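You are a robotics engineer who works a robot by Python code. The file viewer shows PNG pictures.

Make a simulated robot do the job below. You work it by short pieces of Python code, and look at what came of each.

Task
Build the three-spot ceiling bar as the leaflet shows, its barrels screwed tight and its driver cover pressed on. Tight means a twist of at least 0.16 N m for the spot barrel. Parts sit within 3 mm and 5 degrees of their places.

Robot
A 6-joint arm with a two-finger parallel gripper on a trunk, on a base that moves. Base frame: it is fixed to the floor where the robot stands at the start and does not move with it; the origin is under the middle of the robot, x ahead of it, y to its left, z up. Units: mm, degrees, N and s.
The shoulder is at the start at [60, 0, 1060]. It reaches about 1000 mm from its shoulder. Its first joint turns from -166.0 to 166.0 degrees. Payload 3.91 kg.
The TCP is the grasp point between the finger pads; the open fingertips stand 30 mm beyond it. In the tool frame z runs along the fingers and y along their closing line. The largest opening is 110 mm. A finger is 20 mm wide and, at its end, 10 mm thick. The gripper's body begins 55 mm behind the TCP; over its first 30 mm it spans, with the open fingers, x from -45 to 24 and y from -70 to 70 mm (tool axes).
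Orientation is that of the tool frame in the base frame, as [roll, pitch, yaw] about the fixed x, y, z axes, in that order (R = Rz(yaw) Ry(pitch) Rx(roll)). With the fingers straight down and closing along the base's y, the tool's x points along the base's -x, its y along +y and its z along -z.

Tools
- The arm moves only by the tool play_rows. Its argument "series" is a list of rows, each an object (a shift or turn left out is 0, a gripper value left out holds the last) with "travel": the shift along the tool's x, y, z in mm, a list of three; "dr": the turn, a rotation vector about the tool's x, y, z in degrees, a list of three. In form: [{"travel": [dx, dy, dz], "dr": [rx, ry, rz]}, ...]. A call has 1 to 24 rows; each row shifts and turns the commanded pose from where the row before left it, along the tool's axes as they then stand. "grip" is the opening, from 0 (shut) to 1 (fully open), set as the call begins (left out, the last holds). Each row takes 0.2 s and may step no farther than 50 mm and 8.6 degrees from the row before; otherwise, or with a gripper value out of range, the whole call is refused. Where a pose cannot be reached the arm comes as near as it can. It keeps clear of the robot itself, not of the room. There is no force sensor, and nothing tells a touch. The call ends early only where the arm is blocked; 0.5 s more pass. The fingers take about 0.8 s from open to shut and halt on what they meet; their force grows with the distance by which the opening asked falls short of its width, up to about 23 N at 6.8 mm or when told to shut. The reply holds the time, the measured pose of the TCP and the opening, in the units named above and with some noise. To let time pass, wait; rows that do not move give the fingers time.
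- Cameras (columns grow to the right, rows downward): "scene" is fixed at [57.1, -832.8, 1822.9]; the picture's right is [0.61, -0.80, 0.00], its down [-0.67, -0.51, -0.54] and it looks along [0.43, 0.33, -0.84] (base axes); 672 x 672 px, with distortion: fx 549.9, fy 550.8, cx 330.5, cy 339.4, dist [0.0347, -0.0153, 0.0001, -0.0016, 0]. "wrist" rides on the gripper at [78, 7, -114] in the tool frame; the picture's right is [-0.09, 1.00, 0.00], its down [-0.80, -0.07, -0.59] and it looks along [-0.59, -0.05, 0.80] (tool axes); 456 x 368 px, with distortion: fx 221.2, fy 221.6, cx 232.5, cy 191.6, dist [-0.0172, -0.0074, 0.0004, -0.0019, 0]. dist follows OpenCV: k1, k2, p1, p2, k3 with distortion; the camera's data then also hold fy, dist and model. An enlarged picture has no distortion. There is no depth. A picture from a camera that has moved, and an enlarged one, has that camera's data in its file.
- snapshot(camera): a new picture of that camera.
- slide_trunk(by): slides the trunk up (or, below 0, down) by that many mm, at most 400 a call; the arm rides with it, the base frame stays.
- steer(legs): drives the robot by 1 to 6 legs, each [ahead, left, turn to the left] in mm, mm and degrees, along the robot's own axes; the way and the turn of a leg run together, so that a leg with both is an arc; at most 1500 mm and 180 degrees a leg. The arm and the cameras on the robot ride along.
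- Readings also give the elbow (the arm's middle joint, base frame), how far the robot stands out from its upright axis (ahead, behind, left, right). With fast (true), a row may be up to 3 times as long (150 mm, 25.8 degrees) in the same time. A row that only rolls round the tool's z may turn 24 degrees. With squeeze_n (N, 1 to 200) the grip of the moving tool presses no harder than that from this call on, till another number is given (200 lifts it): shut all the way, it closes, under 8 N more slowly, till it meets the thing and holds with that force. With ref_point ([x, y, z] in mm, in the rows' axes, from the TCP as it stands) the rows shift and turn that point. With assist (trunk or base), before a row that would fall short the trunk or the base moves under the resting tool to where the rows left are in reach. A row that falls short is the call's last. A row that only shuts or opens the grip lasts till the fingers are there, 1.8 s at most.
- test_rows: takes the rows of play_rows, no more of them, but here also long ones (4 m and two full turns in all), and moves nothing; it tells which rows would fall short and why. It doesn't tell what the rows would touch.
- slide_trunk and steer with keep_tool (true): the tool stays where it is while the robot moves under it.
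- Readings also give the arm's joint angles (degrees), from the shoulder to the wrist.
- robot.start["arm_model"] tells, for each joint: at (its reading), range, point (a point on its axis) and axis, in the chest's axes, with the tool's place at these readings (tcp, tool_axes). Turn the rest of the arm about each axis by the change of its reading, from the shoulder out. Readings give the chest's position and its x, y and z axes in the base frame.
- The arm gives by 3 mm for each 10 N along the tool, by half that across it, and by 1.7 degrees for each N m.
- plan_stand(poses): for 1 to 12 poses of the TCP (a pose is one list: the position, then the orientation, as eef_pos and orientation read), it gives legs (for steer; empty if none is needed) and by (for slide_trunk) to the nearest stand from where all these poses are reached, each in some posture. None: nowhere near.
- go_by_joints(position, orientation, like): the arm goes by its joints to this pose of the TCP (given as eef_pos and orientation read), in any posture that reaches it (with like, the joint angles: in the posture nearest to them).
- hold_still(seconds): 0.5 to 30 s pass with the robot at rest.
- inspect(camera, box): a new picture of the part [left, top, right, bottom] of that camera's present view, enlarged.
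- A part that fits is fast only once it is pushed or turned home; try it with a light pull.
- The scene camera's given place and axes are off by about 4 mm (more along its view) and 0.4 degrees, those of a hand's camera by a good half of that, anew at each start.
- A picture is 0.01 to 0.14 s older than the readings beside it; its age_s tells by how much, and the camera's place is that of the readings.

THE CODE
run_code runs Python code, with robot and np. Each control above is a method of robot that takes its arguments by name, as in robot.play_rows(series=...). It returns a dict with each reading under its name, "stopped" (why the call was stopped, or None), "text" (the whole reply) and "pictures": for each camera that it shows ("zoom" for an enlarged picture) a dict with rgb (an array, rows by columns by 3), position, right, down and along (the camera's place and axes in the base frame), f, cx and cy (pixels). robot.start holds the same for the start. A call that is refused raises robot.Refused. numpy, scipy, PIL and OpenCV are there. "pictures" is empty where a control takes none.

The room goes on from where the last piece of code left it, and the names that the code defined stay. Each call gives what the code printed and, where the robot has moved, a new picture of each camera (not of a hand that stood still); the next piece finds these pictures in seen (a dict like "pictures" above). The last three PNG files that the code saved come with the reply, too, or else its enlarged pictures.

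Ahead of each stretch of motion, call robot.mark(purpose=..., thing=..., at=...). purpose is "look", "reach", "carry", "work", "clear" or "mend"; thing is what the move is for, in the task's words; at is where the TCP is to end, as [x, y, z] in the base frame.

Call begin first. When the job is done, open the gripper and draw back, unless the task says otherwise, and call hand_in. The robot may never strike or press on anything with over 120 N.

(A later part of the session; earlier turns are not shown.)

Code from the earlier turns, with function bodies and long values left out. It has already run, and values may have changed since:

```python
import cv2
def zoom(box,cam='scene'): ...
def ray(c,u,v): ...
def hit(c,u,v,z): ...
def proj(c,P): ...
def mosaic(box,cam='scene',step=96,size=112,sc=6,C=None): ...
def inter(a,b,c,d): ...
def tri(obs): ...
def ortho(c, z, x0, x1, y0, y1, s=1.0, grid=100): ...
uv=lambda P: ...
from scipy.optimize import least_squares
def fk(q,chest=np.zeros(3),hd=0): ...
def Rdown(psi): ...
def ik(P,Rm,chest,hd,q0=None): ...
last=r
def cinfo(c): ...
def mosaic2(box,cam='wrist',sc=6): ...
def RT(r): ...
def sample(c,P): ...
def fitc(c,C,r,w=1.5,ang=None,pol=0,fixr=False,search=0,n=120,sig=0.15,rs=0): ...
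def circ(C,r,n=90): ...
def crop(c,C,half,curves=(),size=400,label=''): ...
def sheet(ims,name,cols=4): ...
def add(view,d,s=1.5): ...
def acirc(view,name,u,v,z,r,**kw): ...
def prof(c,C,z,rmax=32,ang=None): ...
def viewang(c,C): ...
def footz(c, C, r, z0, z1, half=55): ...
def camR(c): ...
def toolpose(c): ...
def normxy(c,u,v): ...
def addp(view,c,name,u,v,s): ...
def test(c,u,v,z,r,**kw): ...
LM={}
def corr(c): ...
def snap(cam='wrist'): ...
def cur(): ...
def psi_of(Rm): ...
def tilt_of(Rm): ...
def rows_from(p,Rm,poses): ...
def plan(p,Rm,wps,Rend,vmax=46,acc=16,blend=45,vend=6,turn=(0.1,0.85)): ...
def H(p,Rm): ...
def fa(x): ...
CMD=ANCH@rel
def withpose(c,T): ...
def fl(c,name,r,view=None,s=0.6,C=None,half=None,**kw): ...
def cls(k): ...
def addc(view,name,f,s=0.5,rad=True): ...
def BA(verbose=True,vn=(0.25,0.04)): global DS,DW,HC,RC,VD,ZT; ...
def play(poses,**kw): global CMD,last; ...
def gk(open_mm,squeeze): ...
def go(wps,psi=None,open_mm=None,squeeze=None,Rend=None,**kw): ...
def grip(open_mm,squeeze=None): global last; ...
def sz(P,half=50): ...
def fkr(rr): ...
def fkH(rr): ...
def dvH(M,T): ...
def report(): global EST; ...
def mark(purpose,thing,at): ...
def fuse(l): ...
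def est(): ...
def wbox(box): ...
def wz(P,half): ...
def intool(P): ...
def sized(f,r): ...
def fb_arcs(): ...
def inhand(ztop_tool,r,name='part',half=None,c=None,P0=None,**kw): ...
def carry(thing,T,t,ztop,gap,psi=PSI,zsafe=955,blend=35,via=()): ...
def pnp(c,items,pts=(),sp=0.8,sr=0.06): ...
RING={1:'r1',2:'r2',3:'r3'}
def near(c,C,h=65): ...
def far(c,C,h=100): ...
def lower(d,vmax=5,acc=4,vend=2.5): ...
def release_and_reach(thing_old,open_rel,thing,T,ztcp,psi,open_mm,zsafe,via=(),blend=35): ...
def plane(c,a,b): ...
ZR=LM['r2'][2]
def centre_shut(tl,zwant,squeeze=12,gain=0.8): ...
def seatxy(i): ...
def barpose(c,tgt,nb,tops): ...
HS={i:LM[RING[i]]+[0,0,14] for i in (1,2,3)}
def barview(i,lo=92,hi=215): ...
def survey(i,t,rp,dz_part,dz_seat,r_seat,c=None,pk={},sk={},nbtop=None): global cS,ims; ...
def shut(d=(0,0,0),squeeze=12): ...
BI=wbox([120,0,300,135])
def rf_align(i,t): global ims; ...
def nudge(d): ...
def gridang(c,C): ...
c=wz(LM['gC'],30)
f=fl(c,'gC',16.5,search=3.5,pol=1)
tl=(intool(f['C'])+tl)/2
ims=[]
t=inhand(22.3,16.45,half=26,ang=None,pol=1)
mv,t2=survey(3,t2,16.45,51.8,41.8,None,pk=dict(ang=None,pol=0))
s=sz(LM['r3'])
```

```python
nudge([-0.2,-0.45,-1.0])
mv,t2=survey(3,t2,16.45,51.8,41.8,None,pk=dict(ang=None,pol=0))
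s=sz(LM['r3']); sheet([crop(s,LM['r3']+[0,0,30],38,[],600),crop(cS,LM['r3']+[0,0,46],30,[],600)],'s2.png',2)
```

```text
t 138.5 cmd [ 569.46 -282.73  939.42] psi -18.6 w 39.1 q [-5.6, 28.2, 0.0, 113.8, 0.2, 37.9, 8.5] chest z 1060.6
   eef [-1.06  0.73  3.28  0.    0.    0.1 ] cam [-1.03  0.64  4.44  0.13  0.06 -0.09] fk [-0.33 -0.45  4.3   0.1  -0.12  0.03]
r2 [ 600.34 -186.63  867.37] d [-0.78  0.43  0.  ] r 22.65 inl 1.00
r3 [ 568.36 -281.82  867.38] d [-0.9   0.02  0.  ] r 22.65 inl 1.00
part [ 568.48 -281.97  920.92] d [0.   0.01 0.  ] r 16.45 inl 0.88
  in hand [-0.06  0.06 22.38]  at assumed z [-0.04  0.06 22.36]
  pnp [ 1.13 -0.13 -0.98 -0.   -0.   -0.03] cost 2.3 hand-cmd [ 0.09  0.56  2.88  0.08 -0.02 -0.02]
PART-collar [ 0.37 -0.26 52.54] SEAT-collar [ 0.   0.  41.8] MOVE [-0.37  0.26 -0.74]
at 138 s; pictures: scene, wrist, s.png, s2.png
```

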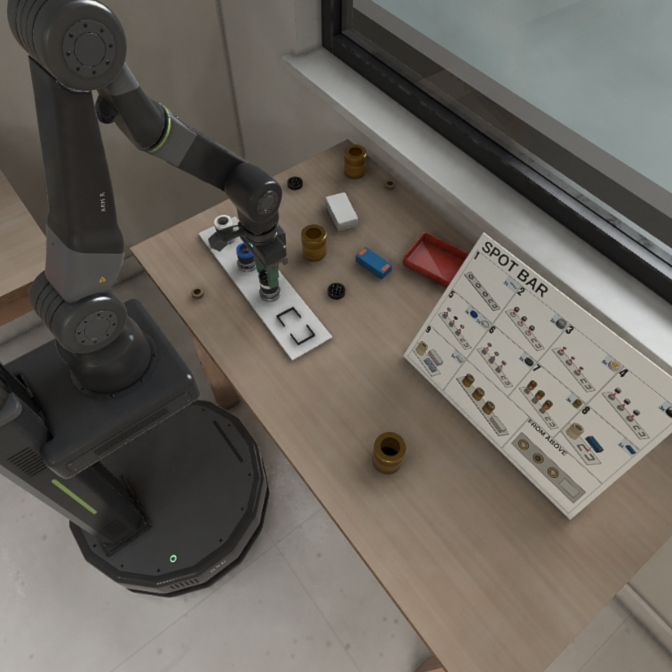

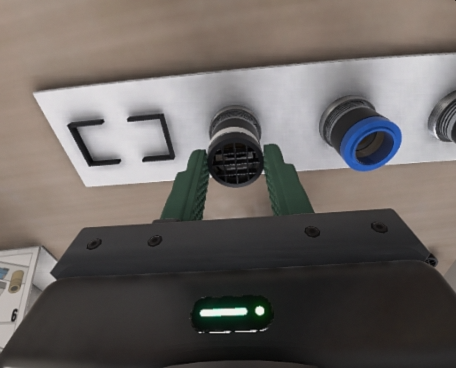

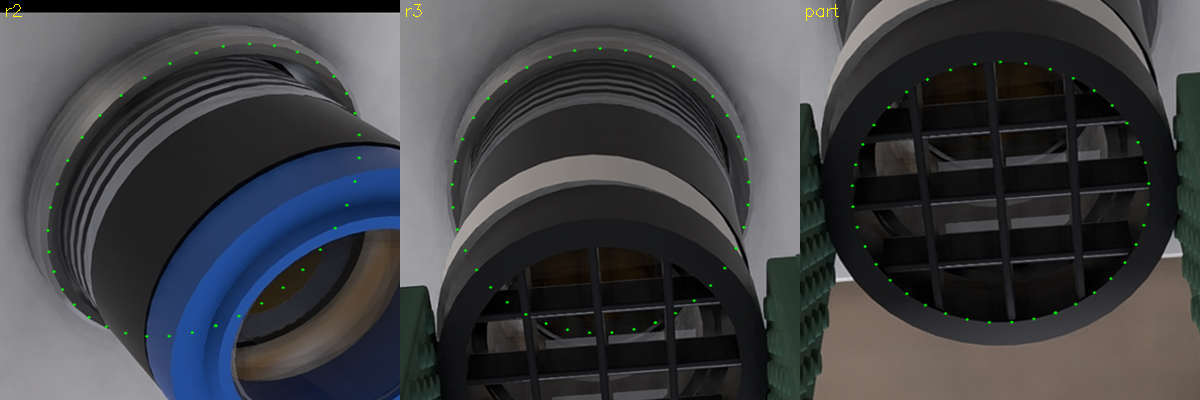

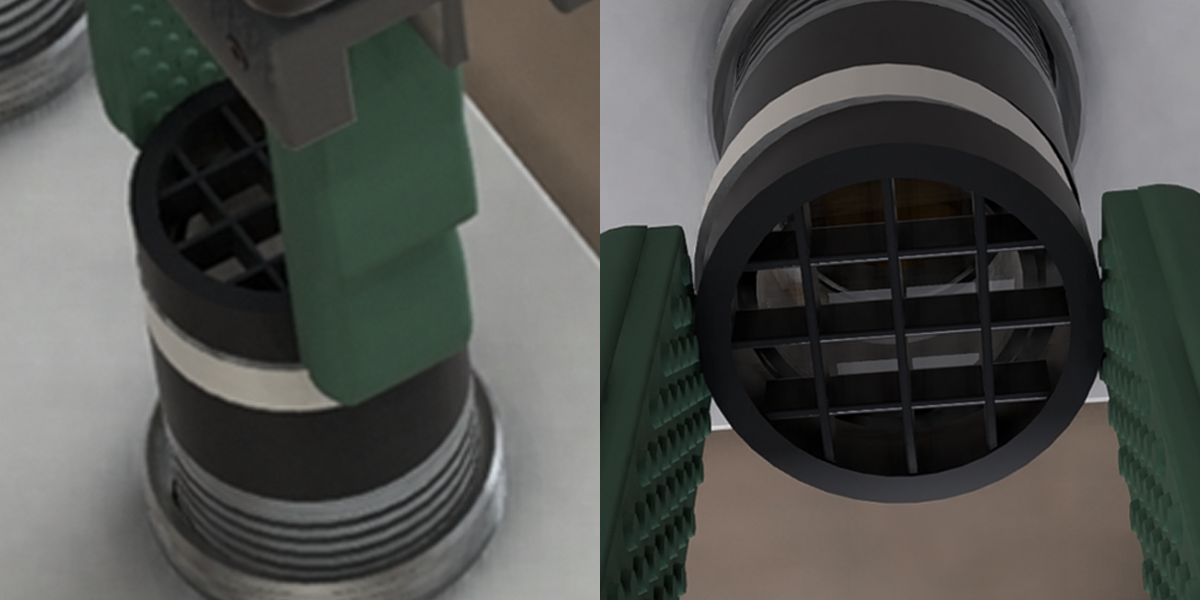

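```python
ims=[]; c=cS; G=(c['tool']@np.r_[t2,1])[:3]
a=fl(c,'shoulder',19.95,C=LM['r3']+[-0.14,-1.1,41.8],ang=near(c,G,62),fixr=True,rs=0,search=.5,pol=1)
b=fl(c,'gridfoot',19.95,C=G-[0,0,9.9],ang=near(c,G,62),fixr=True,rs=0,search=.5,pol=1)
print(a['C']-LM['r3'],b['C']-LM['r3'],G-LM['r3'])
g=lambda im,p=.55:(255*(im/255.)**p).astype(np.uint8)
sheet([g(crop(c,G-[0,0,6],24,[circ(a['C'],19.95,40),circ(b['C'],19.95,40)],900)),g(crop(s,G-[0,0,8],26,[],900))],'s2.png',2)
```

```text
shoulder [ 569.11 -282.94  909.18] d [-0.01  0.    0.  ] r 19.95 inl 0.84
gridfoot [ 569.72 -282.15  910.01] d [ 0.09 -0.05  0.  ] r 19.95 inl 0.87
[-0.15 -1.1  41.8 ] [ 0.46 -0.31 42.64] [ 0.37 -0.26 52.54]
at 138 s; pictures: s2.png
```

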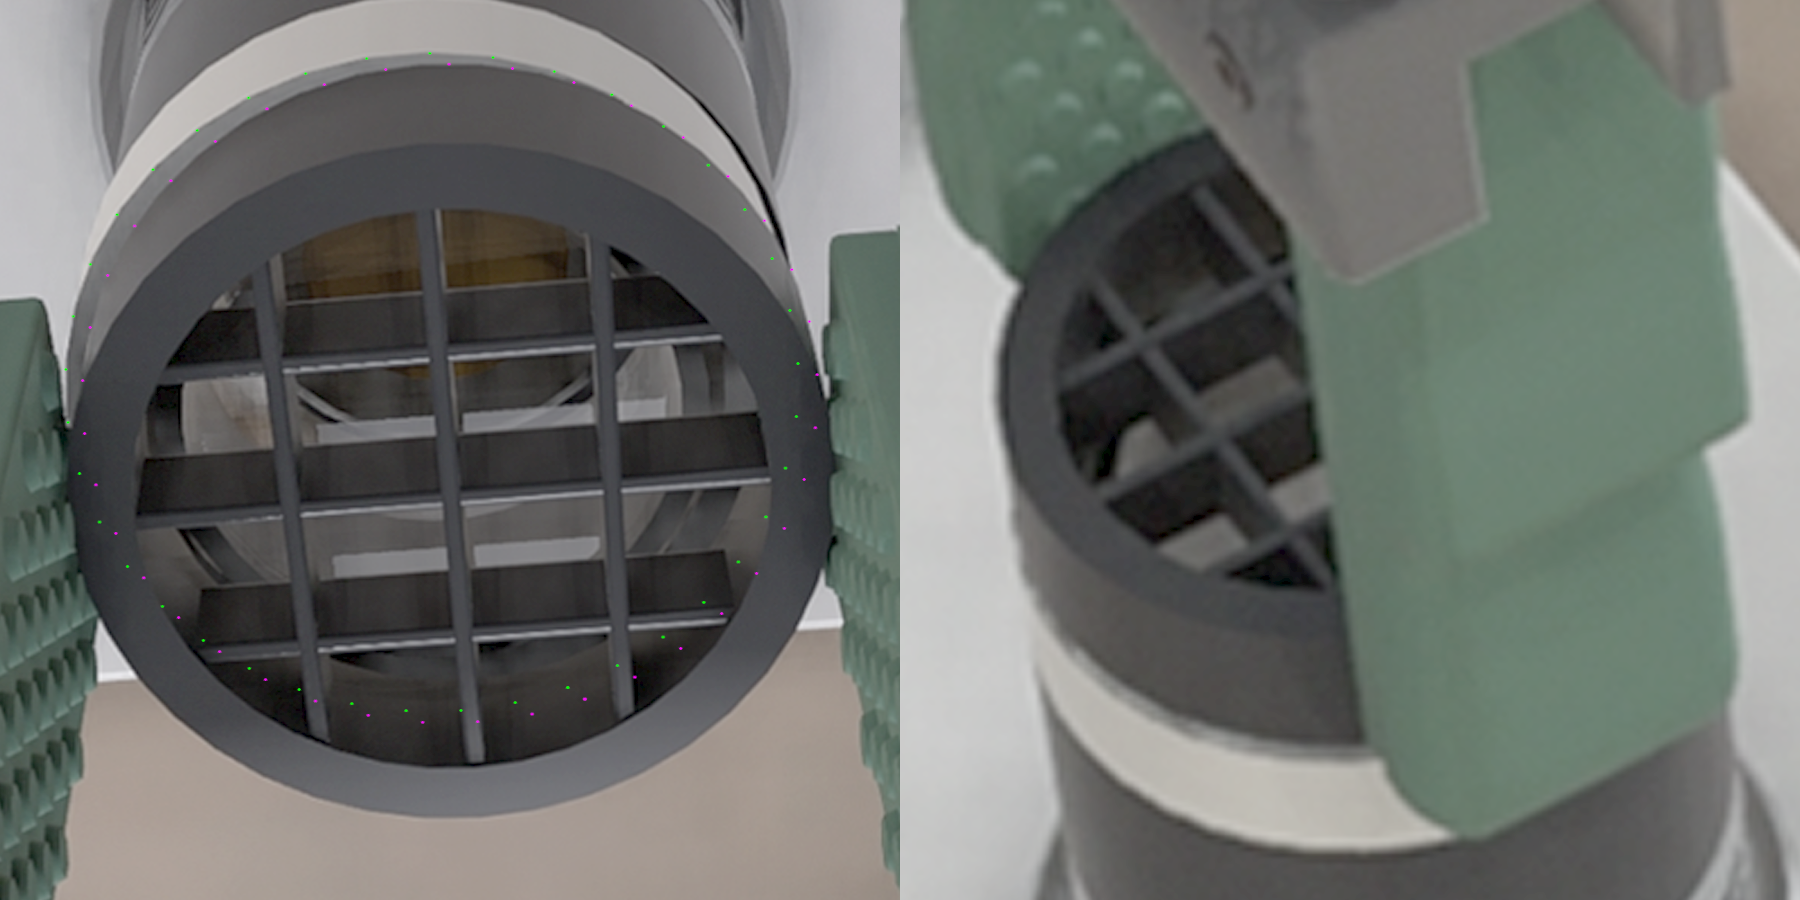

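```python
p=CMD[:3,3].copy(); mark('clear','grid',[p[0],p[1],975])
play([(p+[0,0,1.5],CMD[:3,:3])]*3,**gk(56,None))
if last['gripper_width']<53: grip(56)
tgt=np.r_[LM['gB'][:2],LM['gB'][2]+23]; mark('reach','grid',tgt)
go([np.r_[p[:2],976],np.r_[tgt[:2],976],tgt],psi=29.5,open_mm=58,blend=24,vend=3,acc=15,turn=(0.15,0.85))
c=wz(LM['gB'],30); ims=[]
f=fl(c,'gB',16.5,search=3.5,pol=1); tl=intool(sized(f,16.5)); print(intool(f['C']),tl,'bars',gridang(c,f['C']))
s=sz(LM['r3']); 
for i in (3,): ims.append(g(crop(s,LM[RING[i]]+[0,0,32],40,[circ(LM[RING[i]],22.65,40),circ(LM[RING[i]]+[0,0,51.8],20,30)],400),.7))
sheet(ims,'s.png',2)
```

```text
t 139.1 cmd [ 569.46 -282.73  940.92] psi -18.6 w 56.2 q [-5.8, 28.4, 0.0, 114.0, 0.2, 37.6, 8.7] chest z 1060.3
   eef [-0.36  1.33 -0.12  0.03  0.09  0.1 ] cam [-0.93  0.35  0.12  0.12  0.08  0.  ] fk [-0.6   0.68  0.47  0.14  0.    0.03]
t 142.0 cmd [ 664.38 -392.11  883.68] psi 29.5 w 58.0 q [5.5, 46.3, 0.0, 92.8, -0.1, 41.1, -50.2] chest z 1059.8
   eef [-0.08  0.51  0.02  0.08  0.27 -0.2 ] cam [-1.7  -0.55 -0.15 -0.05  0.35 -0.35] fk [-0.9  -0.75 -0.86  0.05  0.26 -0.24]
gB [ 664.98 -392.98  860.68] d [ 0.6  -0.87  0.  ] r 16.67 inl 0.91
[-0.99 -1.54 22.93] [-0.2  -1.47 21.55] bars 29.5
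at 142 s; pictures: scene, wrist, s.png
```

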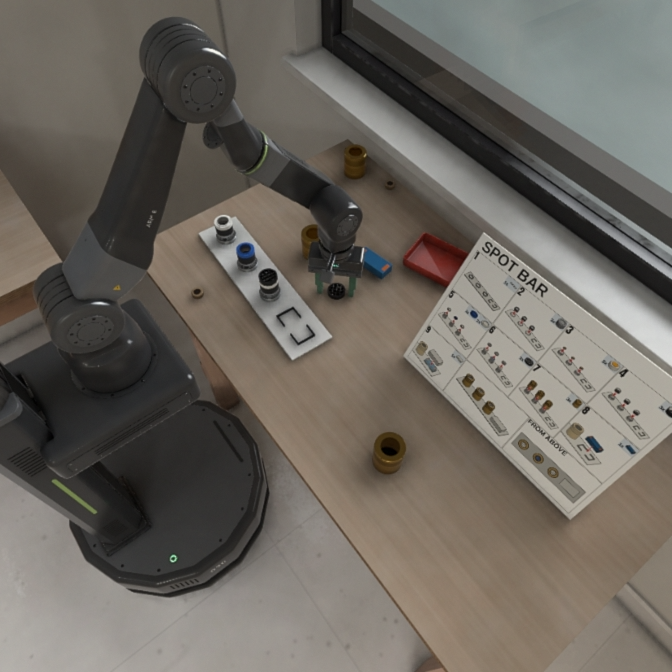

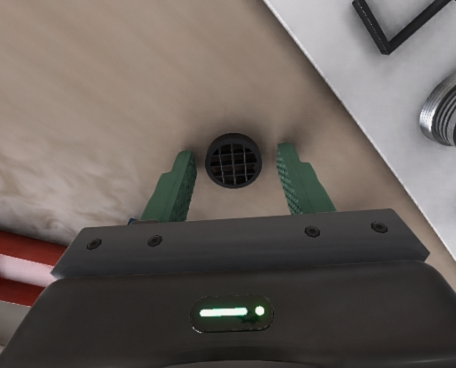

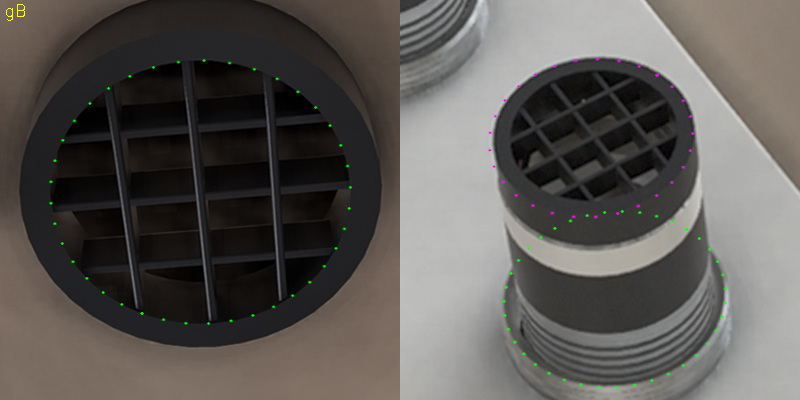

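```python
tl=(intool(f['C'])+tl)/2
centre_shut(tl,22.3,squeeze=12)
ims=[]
t=inhand(22.3,16.5,half=26,ang=None,pol=1)
carry('grid',HS[2]+[0.3,-0.5,0],t,ZR+51.8,7,zsafe=974,blend=22)
barview=lambda i,lo=85,hi=220: wbox({1:[25,lo,285,hi],2:[25,lo,440,hi],3:[185,lo,440,hi]}[i])
mv,t2=survey(2,t,16.5,51.8,41.8,19.95,pk=dict(ang=None,pol=0),sk=dict(pol=0,search=1.2))
print('bars',gridang(cS,(cS['tool']@np.r_[t2,1])[:3])-90)
ims=[]
f3=fl(cS,'grid3',19.95,C=LM['r3']+[0.3,-.4,52.2],search=1.5,ang=far(cS,LM['r3'],90),pol=1); print(sized(f3,19.95)-LM['r3'])
f3=fl(cS,'grid3',16.5,C=f3['C'],search=.5); print(sized(f3,16.5)-LM['r3'])
f1=fl(cS,'lens1',13.43,C=LM['r1']+[0,.4,43.8],search=1.5,pol=1); print(sized(f1,13.43)-LM['r1'])
sheet([g(crop(cS,LM['r3']+[0,0,42],36,[],900),.7)],'s2.png',1)
```

```text
t 143.5 cmd [ 665.38 -392.93  883.74] psi 29.5 w 38.8 q [5.5, 46.4, 0.0, 92.6, -0.3, 41.1, -50.2] chest z 1059.8
   eef [-0.98  0.03 -0.14 -0.1   0.17 -0.1 ] cam [-0.7   0.19 -0.94 -0.13  0.18 -0.29] fk [-0.6  -0.83 -0.84 -0.12  0.21 -0.08]
part [ 663.62 -393.28  860.9 ] d [-0.85 -0.42  0.  ] r 16.52 inl 0.86
  in hand [ 1.06  0.06 22.1 ]  at assumed z [ 0.95  0.05 22.3 ]
t 146.4 cmd [ 602.4  -187.96  948.27] psi -18.6 w 39.0 q [-21.9, 28.2, 0.0, 111.9, -0.3, 40.0, 25.0] chest z 1060.3
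   eef [-1.3   1.06  0.23 -0.16  0.16  0.2 ] cam [-2.31  0.46  1.5  -0.26  0.21  0.04] fk [-1.3   1.47  1.54 -0.21  0.1   0.21]
r1 [632.35 -92.72 867.36] d [-0.61 -0.44  0.  ] r 22.65 inl 1.00
r2 [ 600.35 -187.68  867.37] d [-0.76 -0.62  0.  ] r 22.65 inl 1.00
r3 [ 568.47 -282.62  867.38] d [-0.79 -0.78  0.  ] r 22.65 inl 1.00
part [ 599.55 -186.95  927.04] d [ 0.   -0.07  0.  ] r 16.50 inl 0.90
  in hand [ 1.04 -0.   22.09]  at assumed z [ 1.04 -0.   22.1 ]
  pnp [ 0.85  0.57 -0.47 -0.01 -0.    0.02] cost 2.3 hand-cmd [-0.96  1.34  0.4  -0.22  0.16  0.17]
seat [ 601.75 -187.95  909.17] d [ 0.64 -0.89  0.  ] r 19.95 inl 0.90
PART-collar [-0.72  0.68 59.21] SEAT-collar [ 0.64 -0.89 41.8 ] MOVE [ 1.36 -1.57 -7.41]
bars -18.0
grid3 [ 569.95 -281.87  919.58] d [0.39 0.37 0.  ] r 19.89 inl 0.82
[ 0.8  -0.4  51.77]
grid3 [ 569.97 -281.91  919.58] d [ 0.02 -0.04  0.  ] r 16.49 inl 0.93
[ 0.74 -0.17 52.08]
lens1 [633.25 -91.97 911.16] d [ 0.29 -0.09  0.  ] r 13.47 inl 1.00
[-0.05  0.09 44.3 ]
at 146 s; pictures: scene, wrist, s.png, s2.png
```

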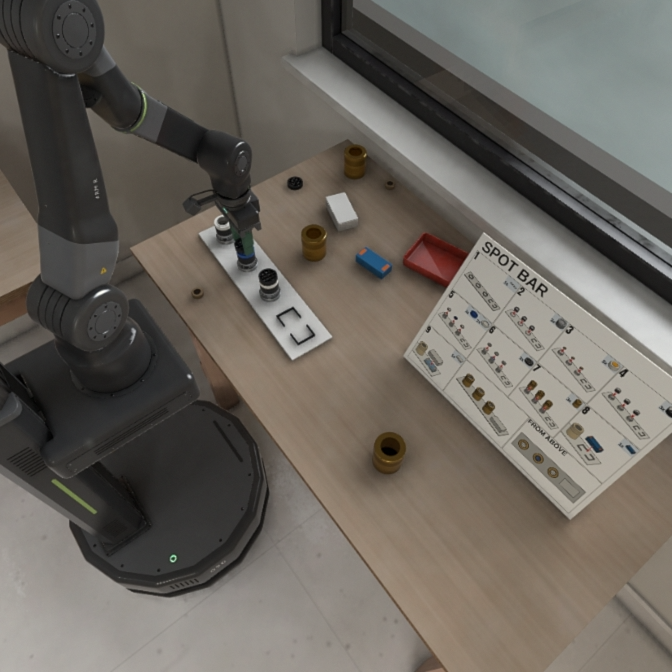

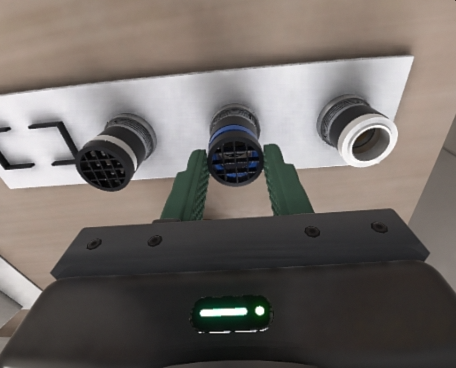

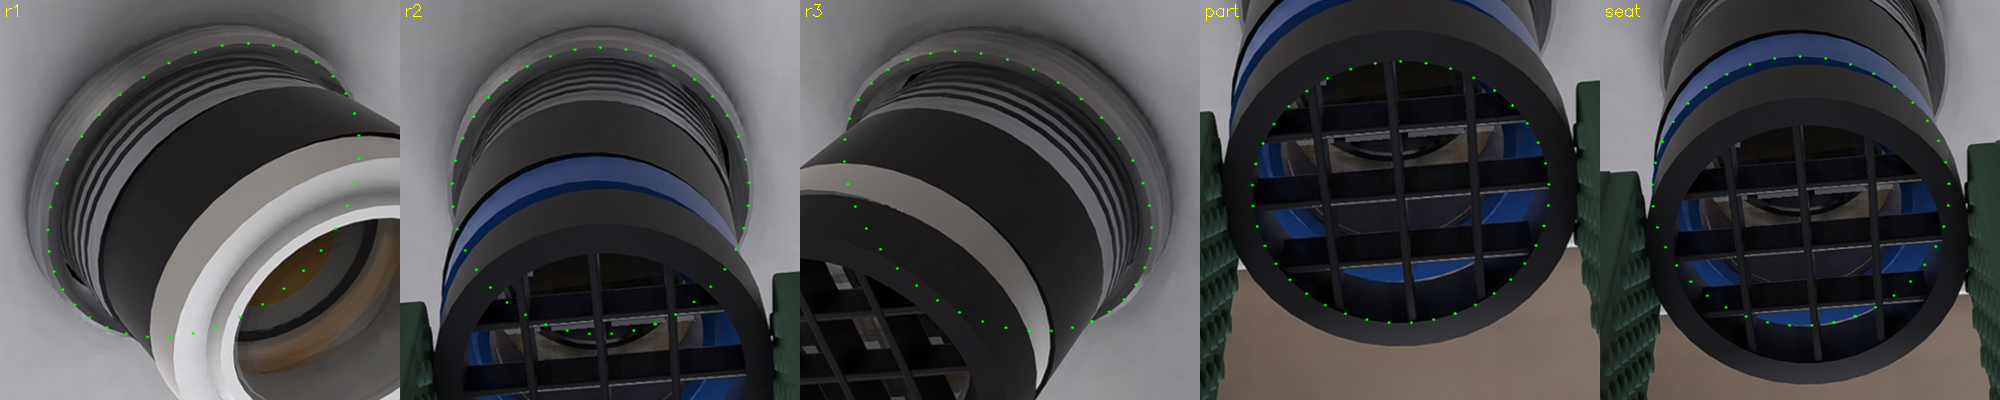

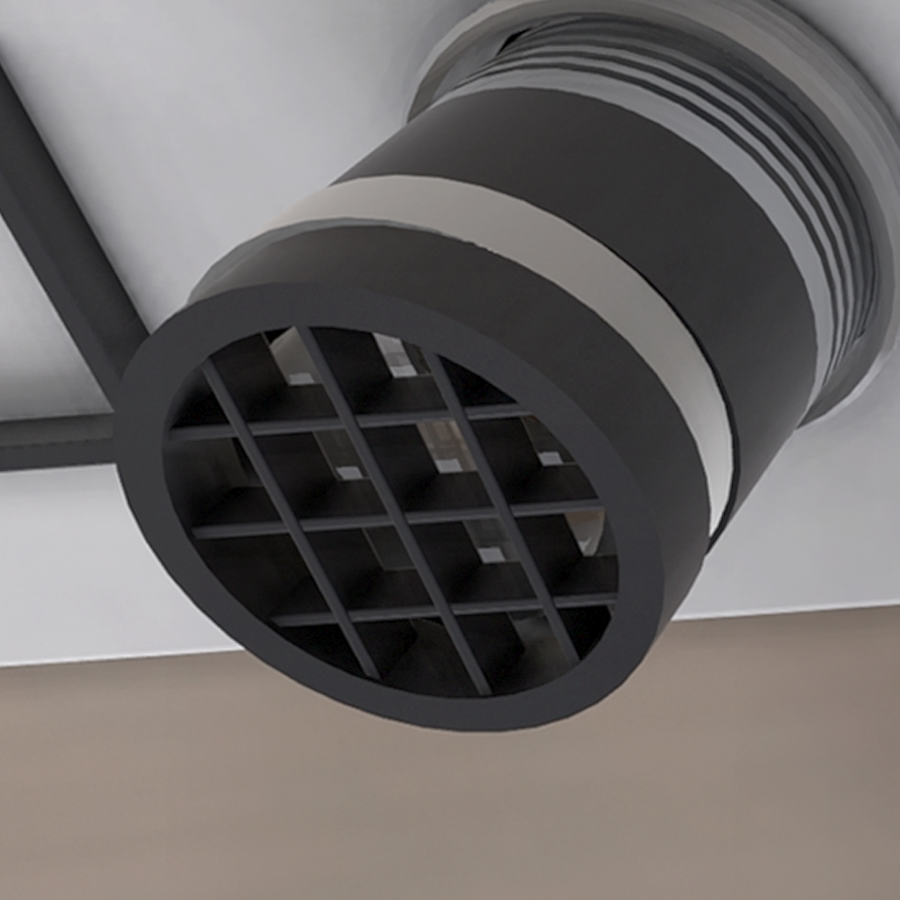

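```python
lower([0.7,-0.7,-7.6],vmax=3.5,acc=3,vend=2)
mv,t2=survey(2,t2,16.5,52,41.8,None,pk=dict(ang=None,pol=0))
s=sz(LM['r2']); sheet([crop(s,LM['r2']+[0,0,30],38,[],600),g(crop(cS,LM['r2']+[0,0,46],30,[],600),.7)],'s2.png',2)
```

```text
t 147.2 cmd [ 603.1  -188.66  940.67] psi -18.6 w 39.0 q [-21.5, 29.4, 0.0, 112.0, -0.2, 38.8, 24.5] chest z 1060.4
   eef [-0.9   0.96  2.43 -0.06  0.13  0.2 ] cam [-0.9   0.16  0.6  -0.11  0.23  0.12] fk [-1.48  0.14  1.54 -0.16  0.2   0.25]
r1 [632.5  -92.08 867.36] d [-0.46  0.21  0.  ] r 22.65 inl 1.00
r2 [ 600.54 -187.01  867.37] d [-0.58  0.06  0.  ] r 22.65 inl 1.00
r3 [ 568.67 -281.98  867.38] d [-0.6  -0.13  0.  ] r 22.65 inl 1.00
part [ 601.15 -187.8   920.1 ] d [0.01 0.02 0.  ] r 16.48 inl 0.93
  in hand [ 0.94  0.01 22.27]  at assumed z [ 1.04  0.02 22.09]
  pnp [ 0.66 -0.09 -0.44 -0.   -0.    0.01] cost 1.7 hand-cmd [-0.24  0.47  1.07 -0.11  0.18  0.19]
PART-collar [ 0.79 -0.86 52.11] SEAT-collar [ 0.   0.  41.8] MOVE [-0.79  0.86 -0.11]
at 147 s; pictures: scene, wrist, s.png, s2.png
```

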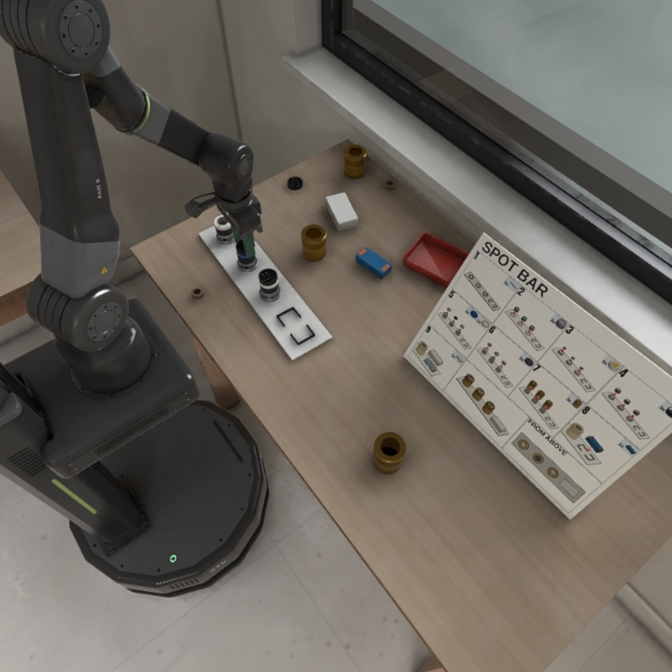

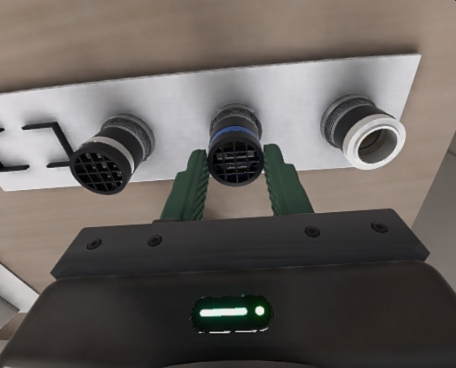

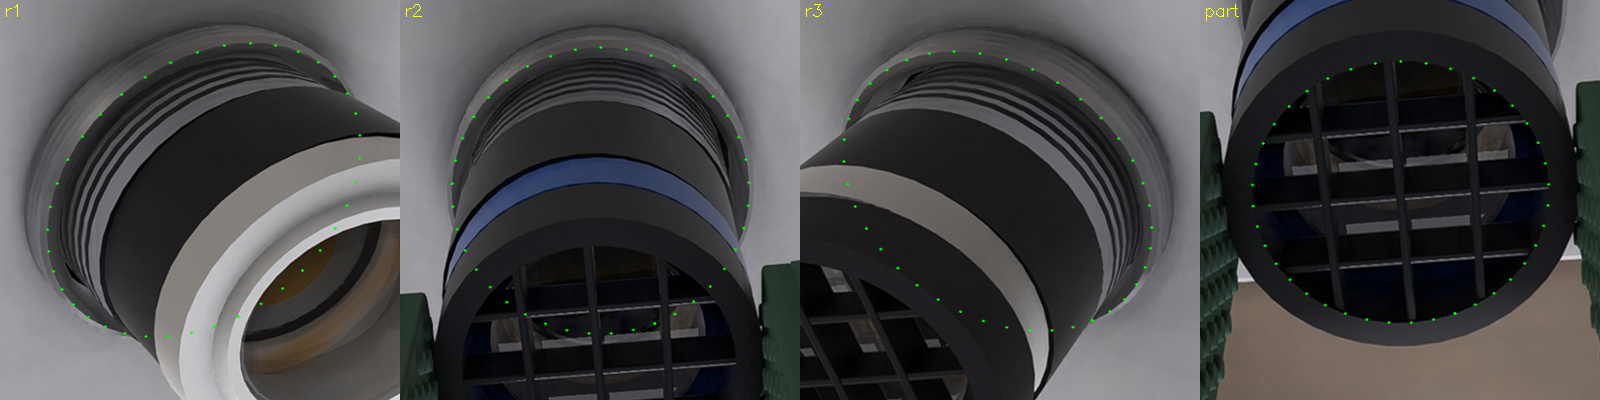

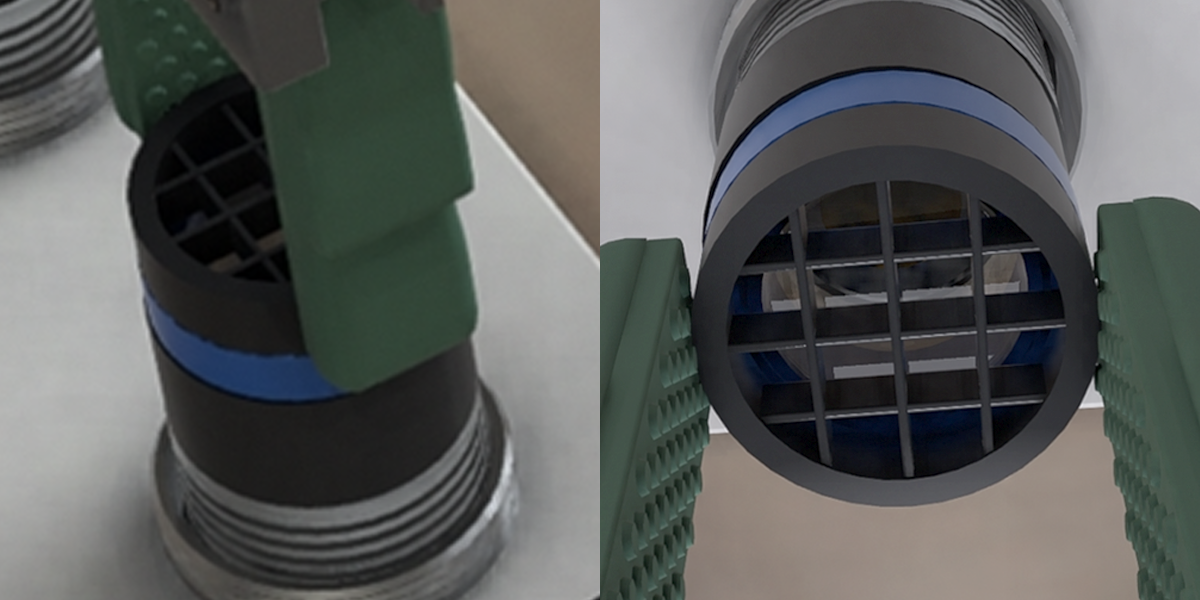

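```python
release_and_reach('grid',56,'grid',LM['gA'],LM['gA'][2]+23.7,16,58,976,blend=24)
c=wz(LM['gA'],30); ims=[]
f=fl(c,'gA',16.5,search=3.5,pol=1); tl=intool(sized(f,16.5)); print(intool(f['C']),tl,'bars',gridang(c,f['C']))
s=sz(LM['r2']); 
for i in (2,): ims.append(g(crop(s,LM[RING[i]]+[0,0,32],40,[circ(LM[RING[i]],22.65,40),circ(LM[RING[i]]+[0,0,51.8],20,30)],400),.7))
sheet(ims,'s.png',2)
```

```text
t 148.1 cmd [ 603.1  -188.66  940.67] psi -18.6 w 56.1 q [-21.6, 29.6, 0.0, 112.0, -0.2, 38.6, 24.6] chest z 1060.2
   eef [-1.4   0.56 -0.37 -0.06  0.13  0.2 ] cam [-0.31  1.03  0.02 -0.05  0.26  0.24] fk [-0.96  0.67  0.02 -0.15  0.21  0.24]
t 151.2 cmd [ 874.77 -101.88  884.38] psi 16.0 w 57.9 q [-26.9, 59.8, 0.0, 61.4, 0.0, 58.7, -4.5] chest z 1059.3
   eef [ 0.43  3.28 -0.08 -0.   -0.    0.  ] cam [-0.23  2.49 -0.94 -0.   -0.04 -0.18] fk [ 0.2   2.21 -0.78 -0.01 -0.01 -0.12]
gA [ 874.98 -101.38  860.68] d [0.21 0.5  0.  ] r 16.59 inl 0.99
[ 0.55 -2.32 23.19] [ 0.95 -2.29 22.49] bars 16.0
at 151 s; pictures: scene, wrist, s.png
```

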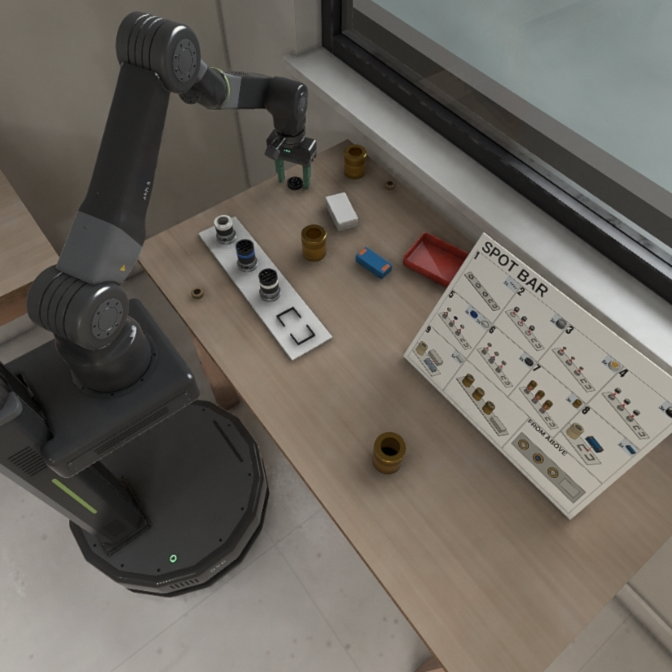

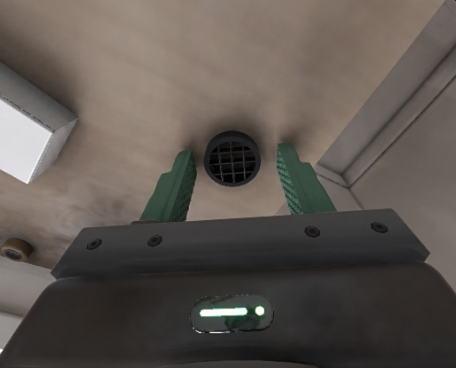

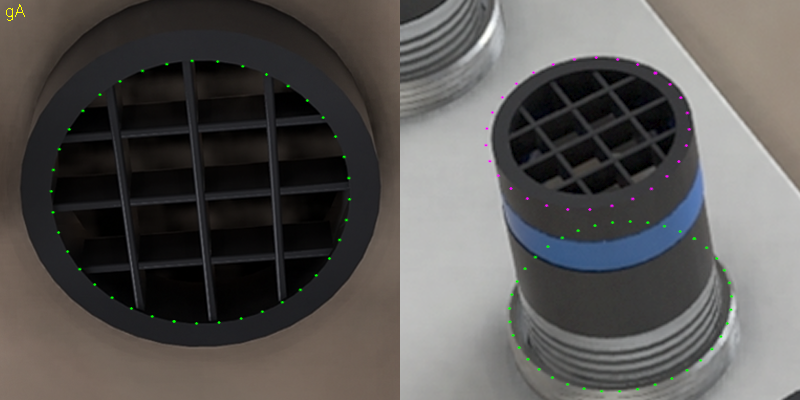

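```python
centre_shut(tl,22.3,squeeze=12)
ims=[]
t=inhand(22.3,16.5,half=26,ang=None,pol=1)
carry('grid',HS[1]+[0,0,0],t,ZR+52,7,zsafe=974,blend=22)
mv,t2=survey(1,t,16.5,52,41.8,19.95,pk=dict(ang=None,pol=0),sk=dict(pol=0,search=1.2))
print('bars',gridang(cS,(cS['tool']@np.r_[t2,1])[:3])-90)
```

```text
t 152.8 cmd [ 874.54 -103.84  884.2 ] psi 16.0 w 39.0 q [-26.7, 59.8, 0.0, 61.5, -0.1, 59.0, -4.6] chest z 1059.3
   eef [-0.94  1.24 -0.5  -0.18  0.26 -0.1 ] cam [-0.57  2.2  -0.43 -0.28  0.35 -0.18] fk [-0.95  1.33 -0.98 -0.17  0.36 -0.17]
part [ 874.09 -102.    861.43] d [0.43 0.2  0.  ] r 16.40 inl 0.94
  in hand [-0.95  0.04 23.13]  at assumed z [-0.47  0.07 22.3 ]
t 155.2 cmd [632.05 -92.02 949.5 ] psi -18.6 w 39.0 q [-35.3, 31.2, 0.0, 106.0, 0.3, 42.8, 38.1] chest z 1059.7
   eef [-1.05  4.82  1.6   0.06  0.19 -0.  ] cam [-0.66  2.62 -0.11  0.17  0.17 -0.09] fk [-1.23  2.53  0.44  0.17  0.1   0.06]
r1 [632.53 -91.57 867.36] d [-0.43  0.71  0.  ] r 22.65 inl 1.00
r2 [ 600.71 -186.63  867.37] d [-0.41  0.43  0.  ] r 22.65 inl 0.93
part [632.04 -88.49 927.11] d [-0.    0.02  0.  ] r 16.52 inl 0.94
  in hand [-0.87  0.06 23.01]  at assumed z [-0.94  0.06 23.13]
  pnp [ 0.55 -0.77 -0.57  0.01 -0.01 -0.03] cost 2.3 hand-cmd [-0.3   2.95  0.17  0.14  0.14 -0.04]
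seat [633.14 -92.   909.16] d [0.18 0.28 0.  ] r 19.95 inl 0.75
PART-collar [-0.43  3.05 59.3 ] SEAT-collar [ 0.18  0.28 41.8 ] MOVE [ 0.61 -2.77 -7.3 ]
bars -18.75
at 155 s; pictures: scene, wrist, s.png
```

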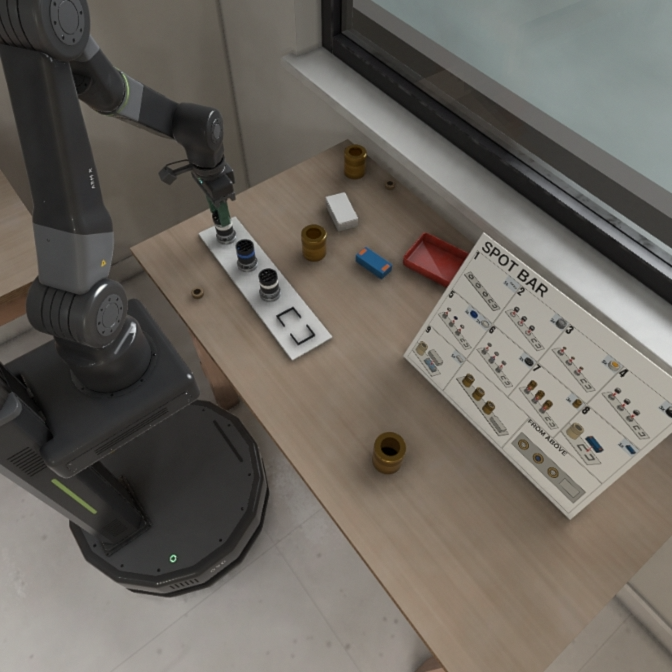

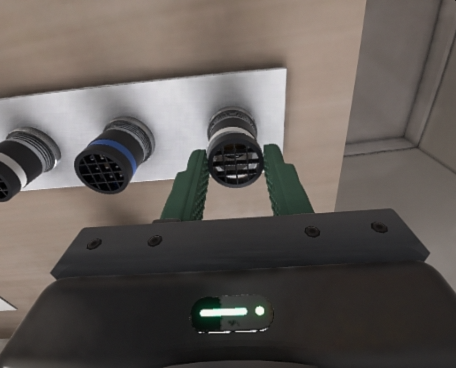

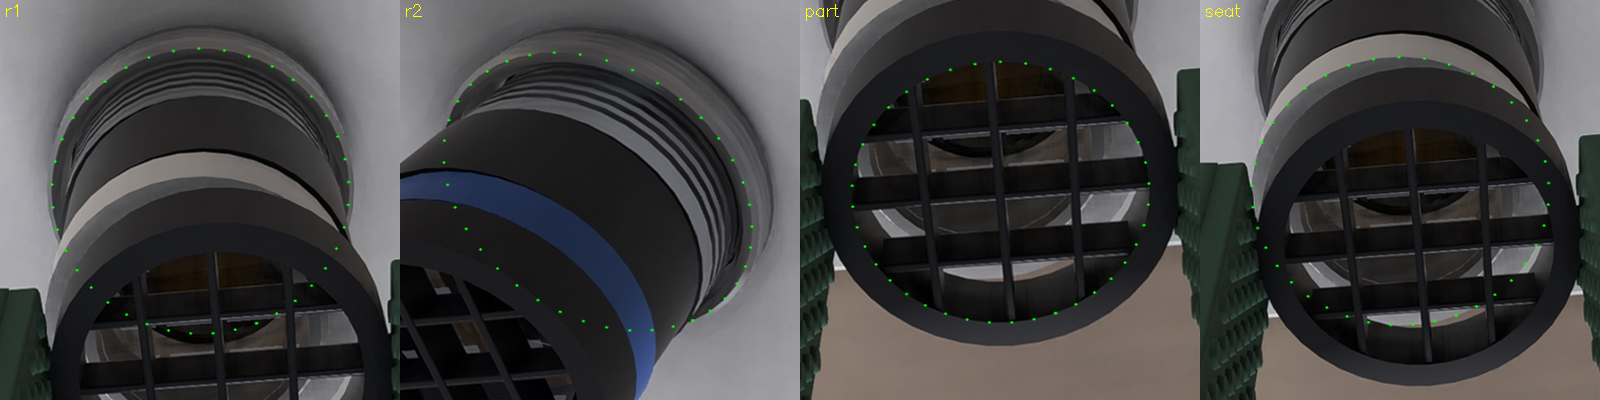

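```python
lower([0.4,-1.8,-7.7],vmax=3,acc=2.5,vend=2)
mv,t2=survey(1,t2,16.5,52,41.8,None,pk=dict(ang=None,pol=0))
s=sz(LM['r1']); sheet([crop(s,LM['r1']+[0,0,30],38,[],600),g(crop(cS,LM['r1']+[0,0,46],30,[],600),.7)],'s2.png',2)
```

```text
t 156.3 cmd [632.45 -93.82 941.8 ] psi -18.6 w 39.0 q [-34.7, 32.2, 0.0, 106.2, 0.4, 41.7, 37.3] chest z 1059.8
   eef [-0.85  1.72  1.2   0.19  0.25  0.1 ] cam [0.98 1.38 0.37 0.19 0.18 0.  ] fk [-1.16  0.66  0.81  0.19  0.19  0.19]
r1 [633.18 -91.8  867.36] d [0.22 0.48 0.  ] r 22.65 inl 1.00
r2 [ 601.43 -186.65  867.37] d [0.31 0.41 0.  ] r 22.65 inl 0.91
part [633.26 -92.4  919.57] d [-0.01  0.01  0.  ] r 16.49 inl 0.90
  in hand [-0.92  0.06 23.12]  at assumed z [-0.85  0.07 23.01]
  pnp [-0.22 -0.49 -0.07  0.01 -0.   -0.04] cost 1.4 hand-cmd [-0.15  1.06  0.71  0.2   0.21  0.06]
PART-collar [ 0.14 -0.63 52.02] SEAT-collar [ 0.   0.  41.8] MOVE [-0.14  0.63 -0.02]
at 156 s; pictures: scene, wrist, s.png, s2.png
```

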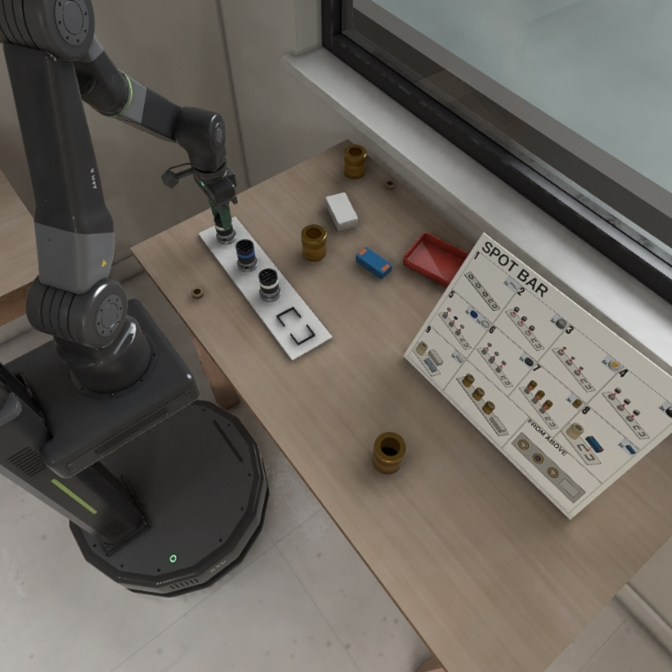

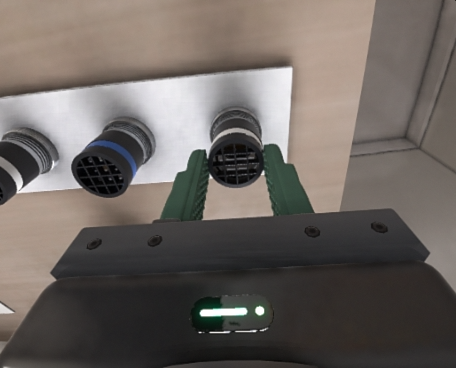

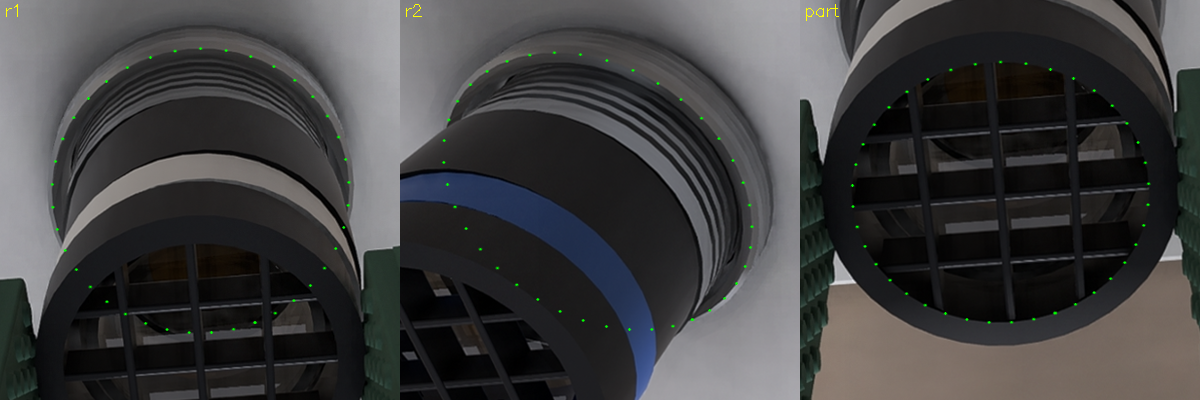

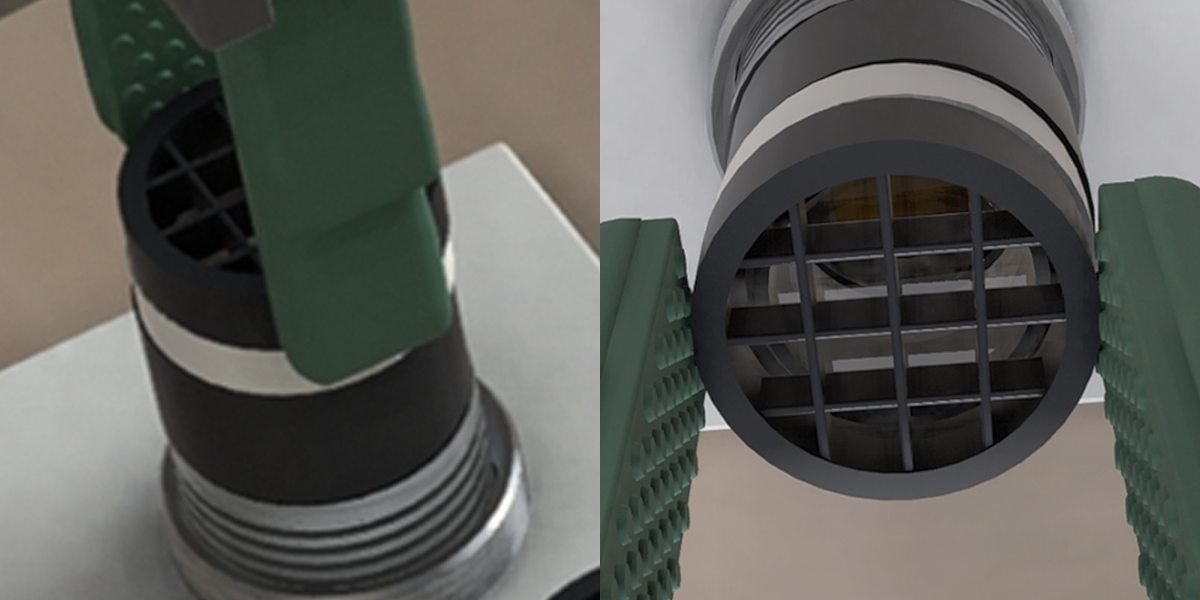

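```python
c=BI; f=fitc(c,LM['bC'],17.4,search=3,rs=.4,ang=far(c,LM['bC'],100)); C=f['C']; print(C,f['r'],f['inl'])
pts=[(337,180),(350,290),(400,400),(490,485),(600,518),(720,488),(810,390),(855,250),(375,0)]
for dz in (4,8,12,16,20,24,28,32,40):
    P=np.array([hit(c,u,v,C[2]-dz) for u,v in pts]); s=least_squares(lambda x:np.hypot(P[:,0]-x[0],P[:,1]-x[1])-x[2],[C[0],C[1],17]); print(dz,s.x-[C[0],C[1],0])
fo=fitc(c,C,26.5,search=.3,rs=1.5,ang=far(c,C,100)); print('outer top',fo['C']-C,fo['r'])
ch=np.array(last['chest position']); hd=-15.5
for k in ('bA','bB','bC'):
    for dz in (6,90):
        q,e=ik(LM[k]+[0,0,dz],Rdown(60),ch,hd); print(k,dz,LM[k],q,round(e,1))
p,Rm=CMD[:3,3],CMD[:3,:3]; tgt=LM['bA']+[0,0,6]
pl=plan(p,Rm,[np.r_[p[:2],985],np.r_[tgt[:2],985],tgt],Rdown(60),blend=24,vend=3,acc=15); print(len(pl))
print(robot.test_rows(series=rows_from(p,Rm,pl))['text'])
```

```text
[ 413.48 -698.92  914.57] 17.547015135275846 0.8583333333333333
4 [ 0.33  3.6  14.59]
8 [ 0.28  3.37 15.24]
12 [ 0.23  3.14 15.88]
16 [ 0.19  2.91 16.53]
20 [ 0.14  2.69 17.18]
24 [ 0.09  2.46 17.83]
28 [ 0.05  2.23 18.47]
32 [ 0.    2.   19.12]
40 [-0.09  1.55 20.42]
outer top [0.01 0.1  0.  ] 27.743847540548987
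bA 6 [1005.9  -193.67  914.57] [-17.87  76.41   0.    19.1   -0.    84.52 -57.64] 0.0
bA 90 [1005.9  -193.67  914.57] [-17.87  73.15   0.    12.59  -0.    94.28 -57.64] 0.0
bB 6 [ 726.42 -280.76  914.56] [ -8.97  43.72   0.    88.72  -0.01  47.57 -66.53] 0.0
bB 90 [ 726.42 -280.76  914.56] [ -8.97  35.74   0.    85.36  -0.01  58.92 -66.53] 0.0
bC 6 [ 413.4  -697.93  914.57] [  50.39   49.83    0.     75.73   -0.02   54.45 -125.88] 0.0
bC 90 [ 413.4  -697.93  914.57] [  50.39   42.92    0.     72.43   -0.02   64.65 -125.88] 0.0
19
every row is in reach
at 156 s; pictures: scene, wrist
```

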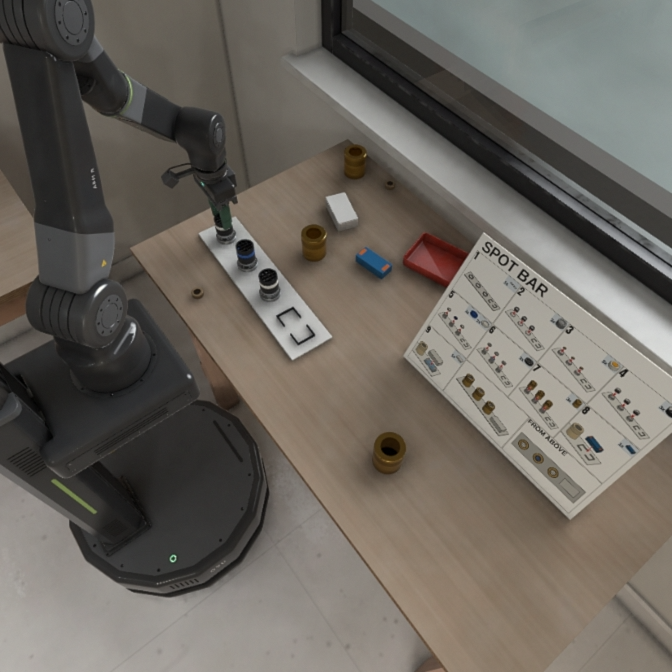

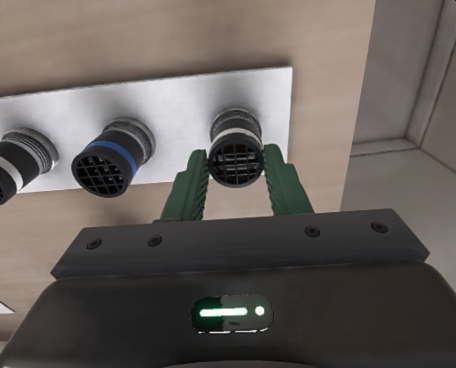

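```python
p=CMD[:3,3].copy(); mark('clear','grid',[p[0],p[1],978]); grip(56)
tgt=LM['bB']+[0,0,6.5]; mark('reach','spot barrel',tgt)
go([np.r_[p[:2],980],np.r_[tgt[:2],980],tgt],psi=72,open_mm=76,blend=24,vend=3,acc=15,turn=(0.12,0.85))
c=wz(LM['bB'],40); ims=[]
f=fl(c,'bB',17.42,search=3.5,pol=1); tl=intool(sized(f,17.42)); print(intool(f['C']),tl)
s=sz(LM['r1']); 
for i in (1,): ims.append(g(crop(s,LM[RING[i]]+[0,0,32],40,[circ(LM[RING[i]],22.65,40),circ(LM[RING[i]]+[0,0,51.8],20,30)],400),.7))
ims.append(crop(c,f['C'],36,[],400))
sheet(ims,'s.png',3)
```

```text
t 156.8 cmd [632.45 -93.82 941.8 ] psi -18.6 w 55.9 q [-34.9, 32.2, 0.0, 106.4, -0.1, 41.5, 37.9] chest z 1059.6
   eef [-0.35  0.52  0.4  -0.06  0.13  0.2 ] cam [-1.28  0.69  1.06 -0.01  0.19 -0.07] fk [-1.33  0.54  0.14 -0.12  0.1   0.16]
t 161.7 cmd [ 726.42 -280.76  921.06] psi 72.0 w 76.0 q [-9.0, 43.4, 0.0, 88.9, 0.1, 47.8, -78.6] chest z 1059.2
   eef [-0.72  0.36  0.94  0.13  0.06  0.1 ] cam [-1.7   0.99 -0.36  0.07  0.15 -0.03] fk [0.2  0.09 0.16 0.1  0.14 0.02]
bB [ 725.97 -281.12  914.56] d [-0.44 -0.36  0.  ] r 17.43 inl 1.00
[ 0.76 -1.06  6.78] [ 0.8  -1.06  6.72]
at 162 s; pictures: scene, wrist, s.png
```

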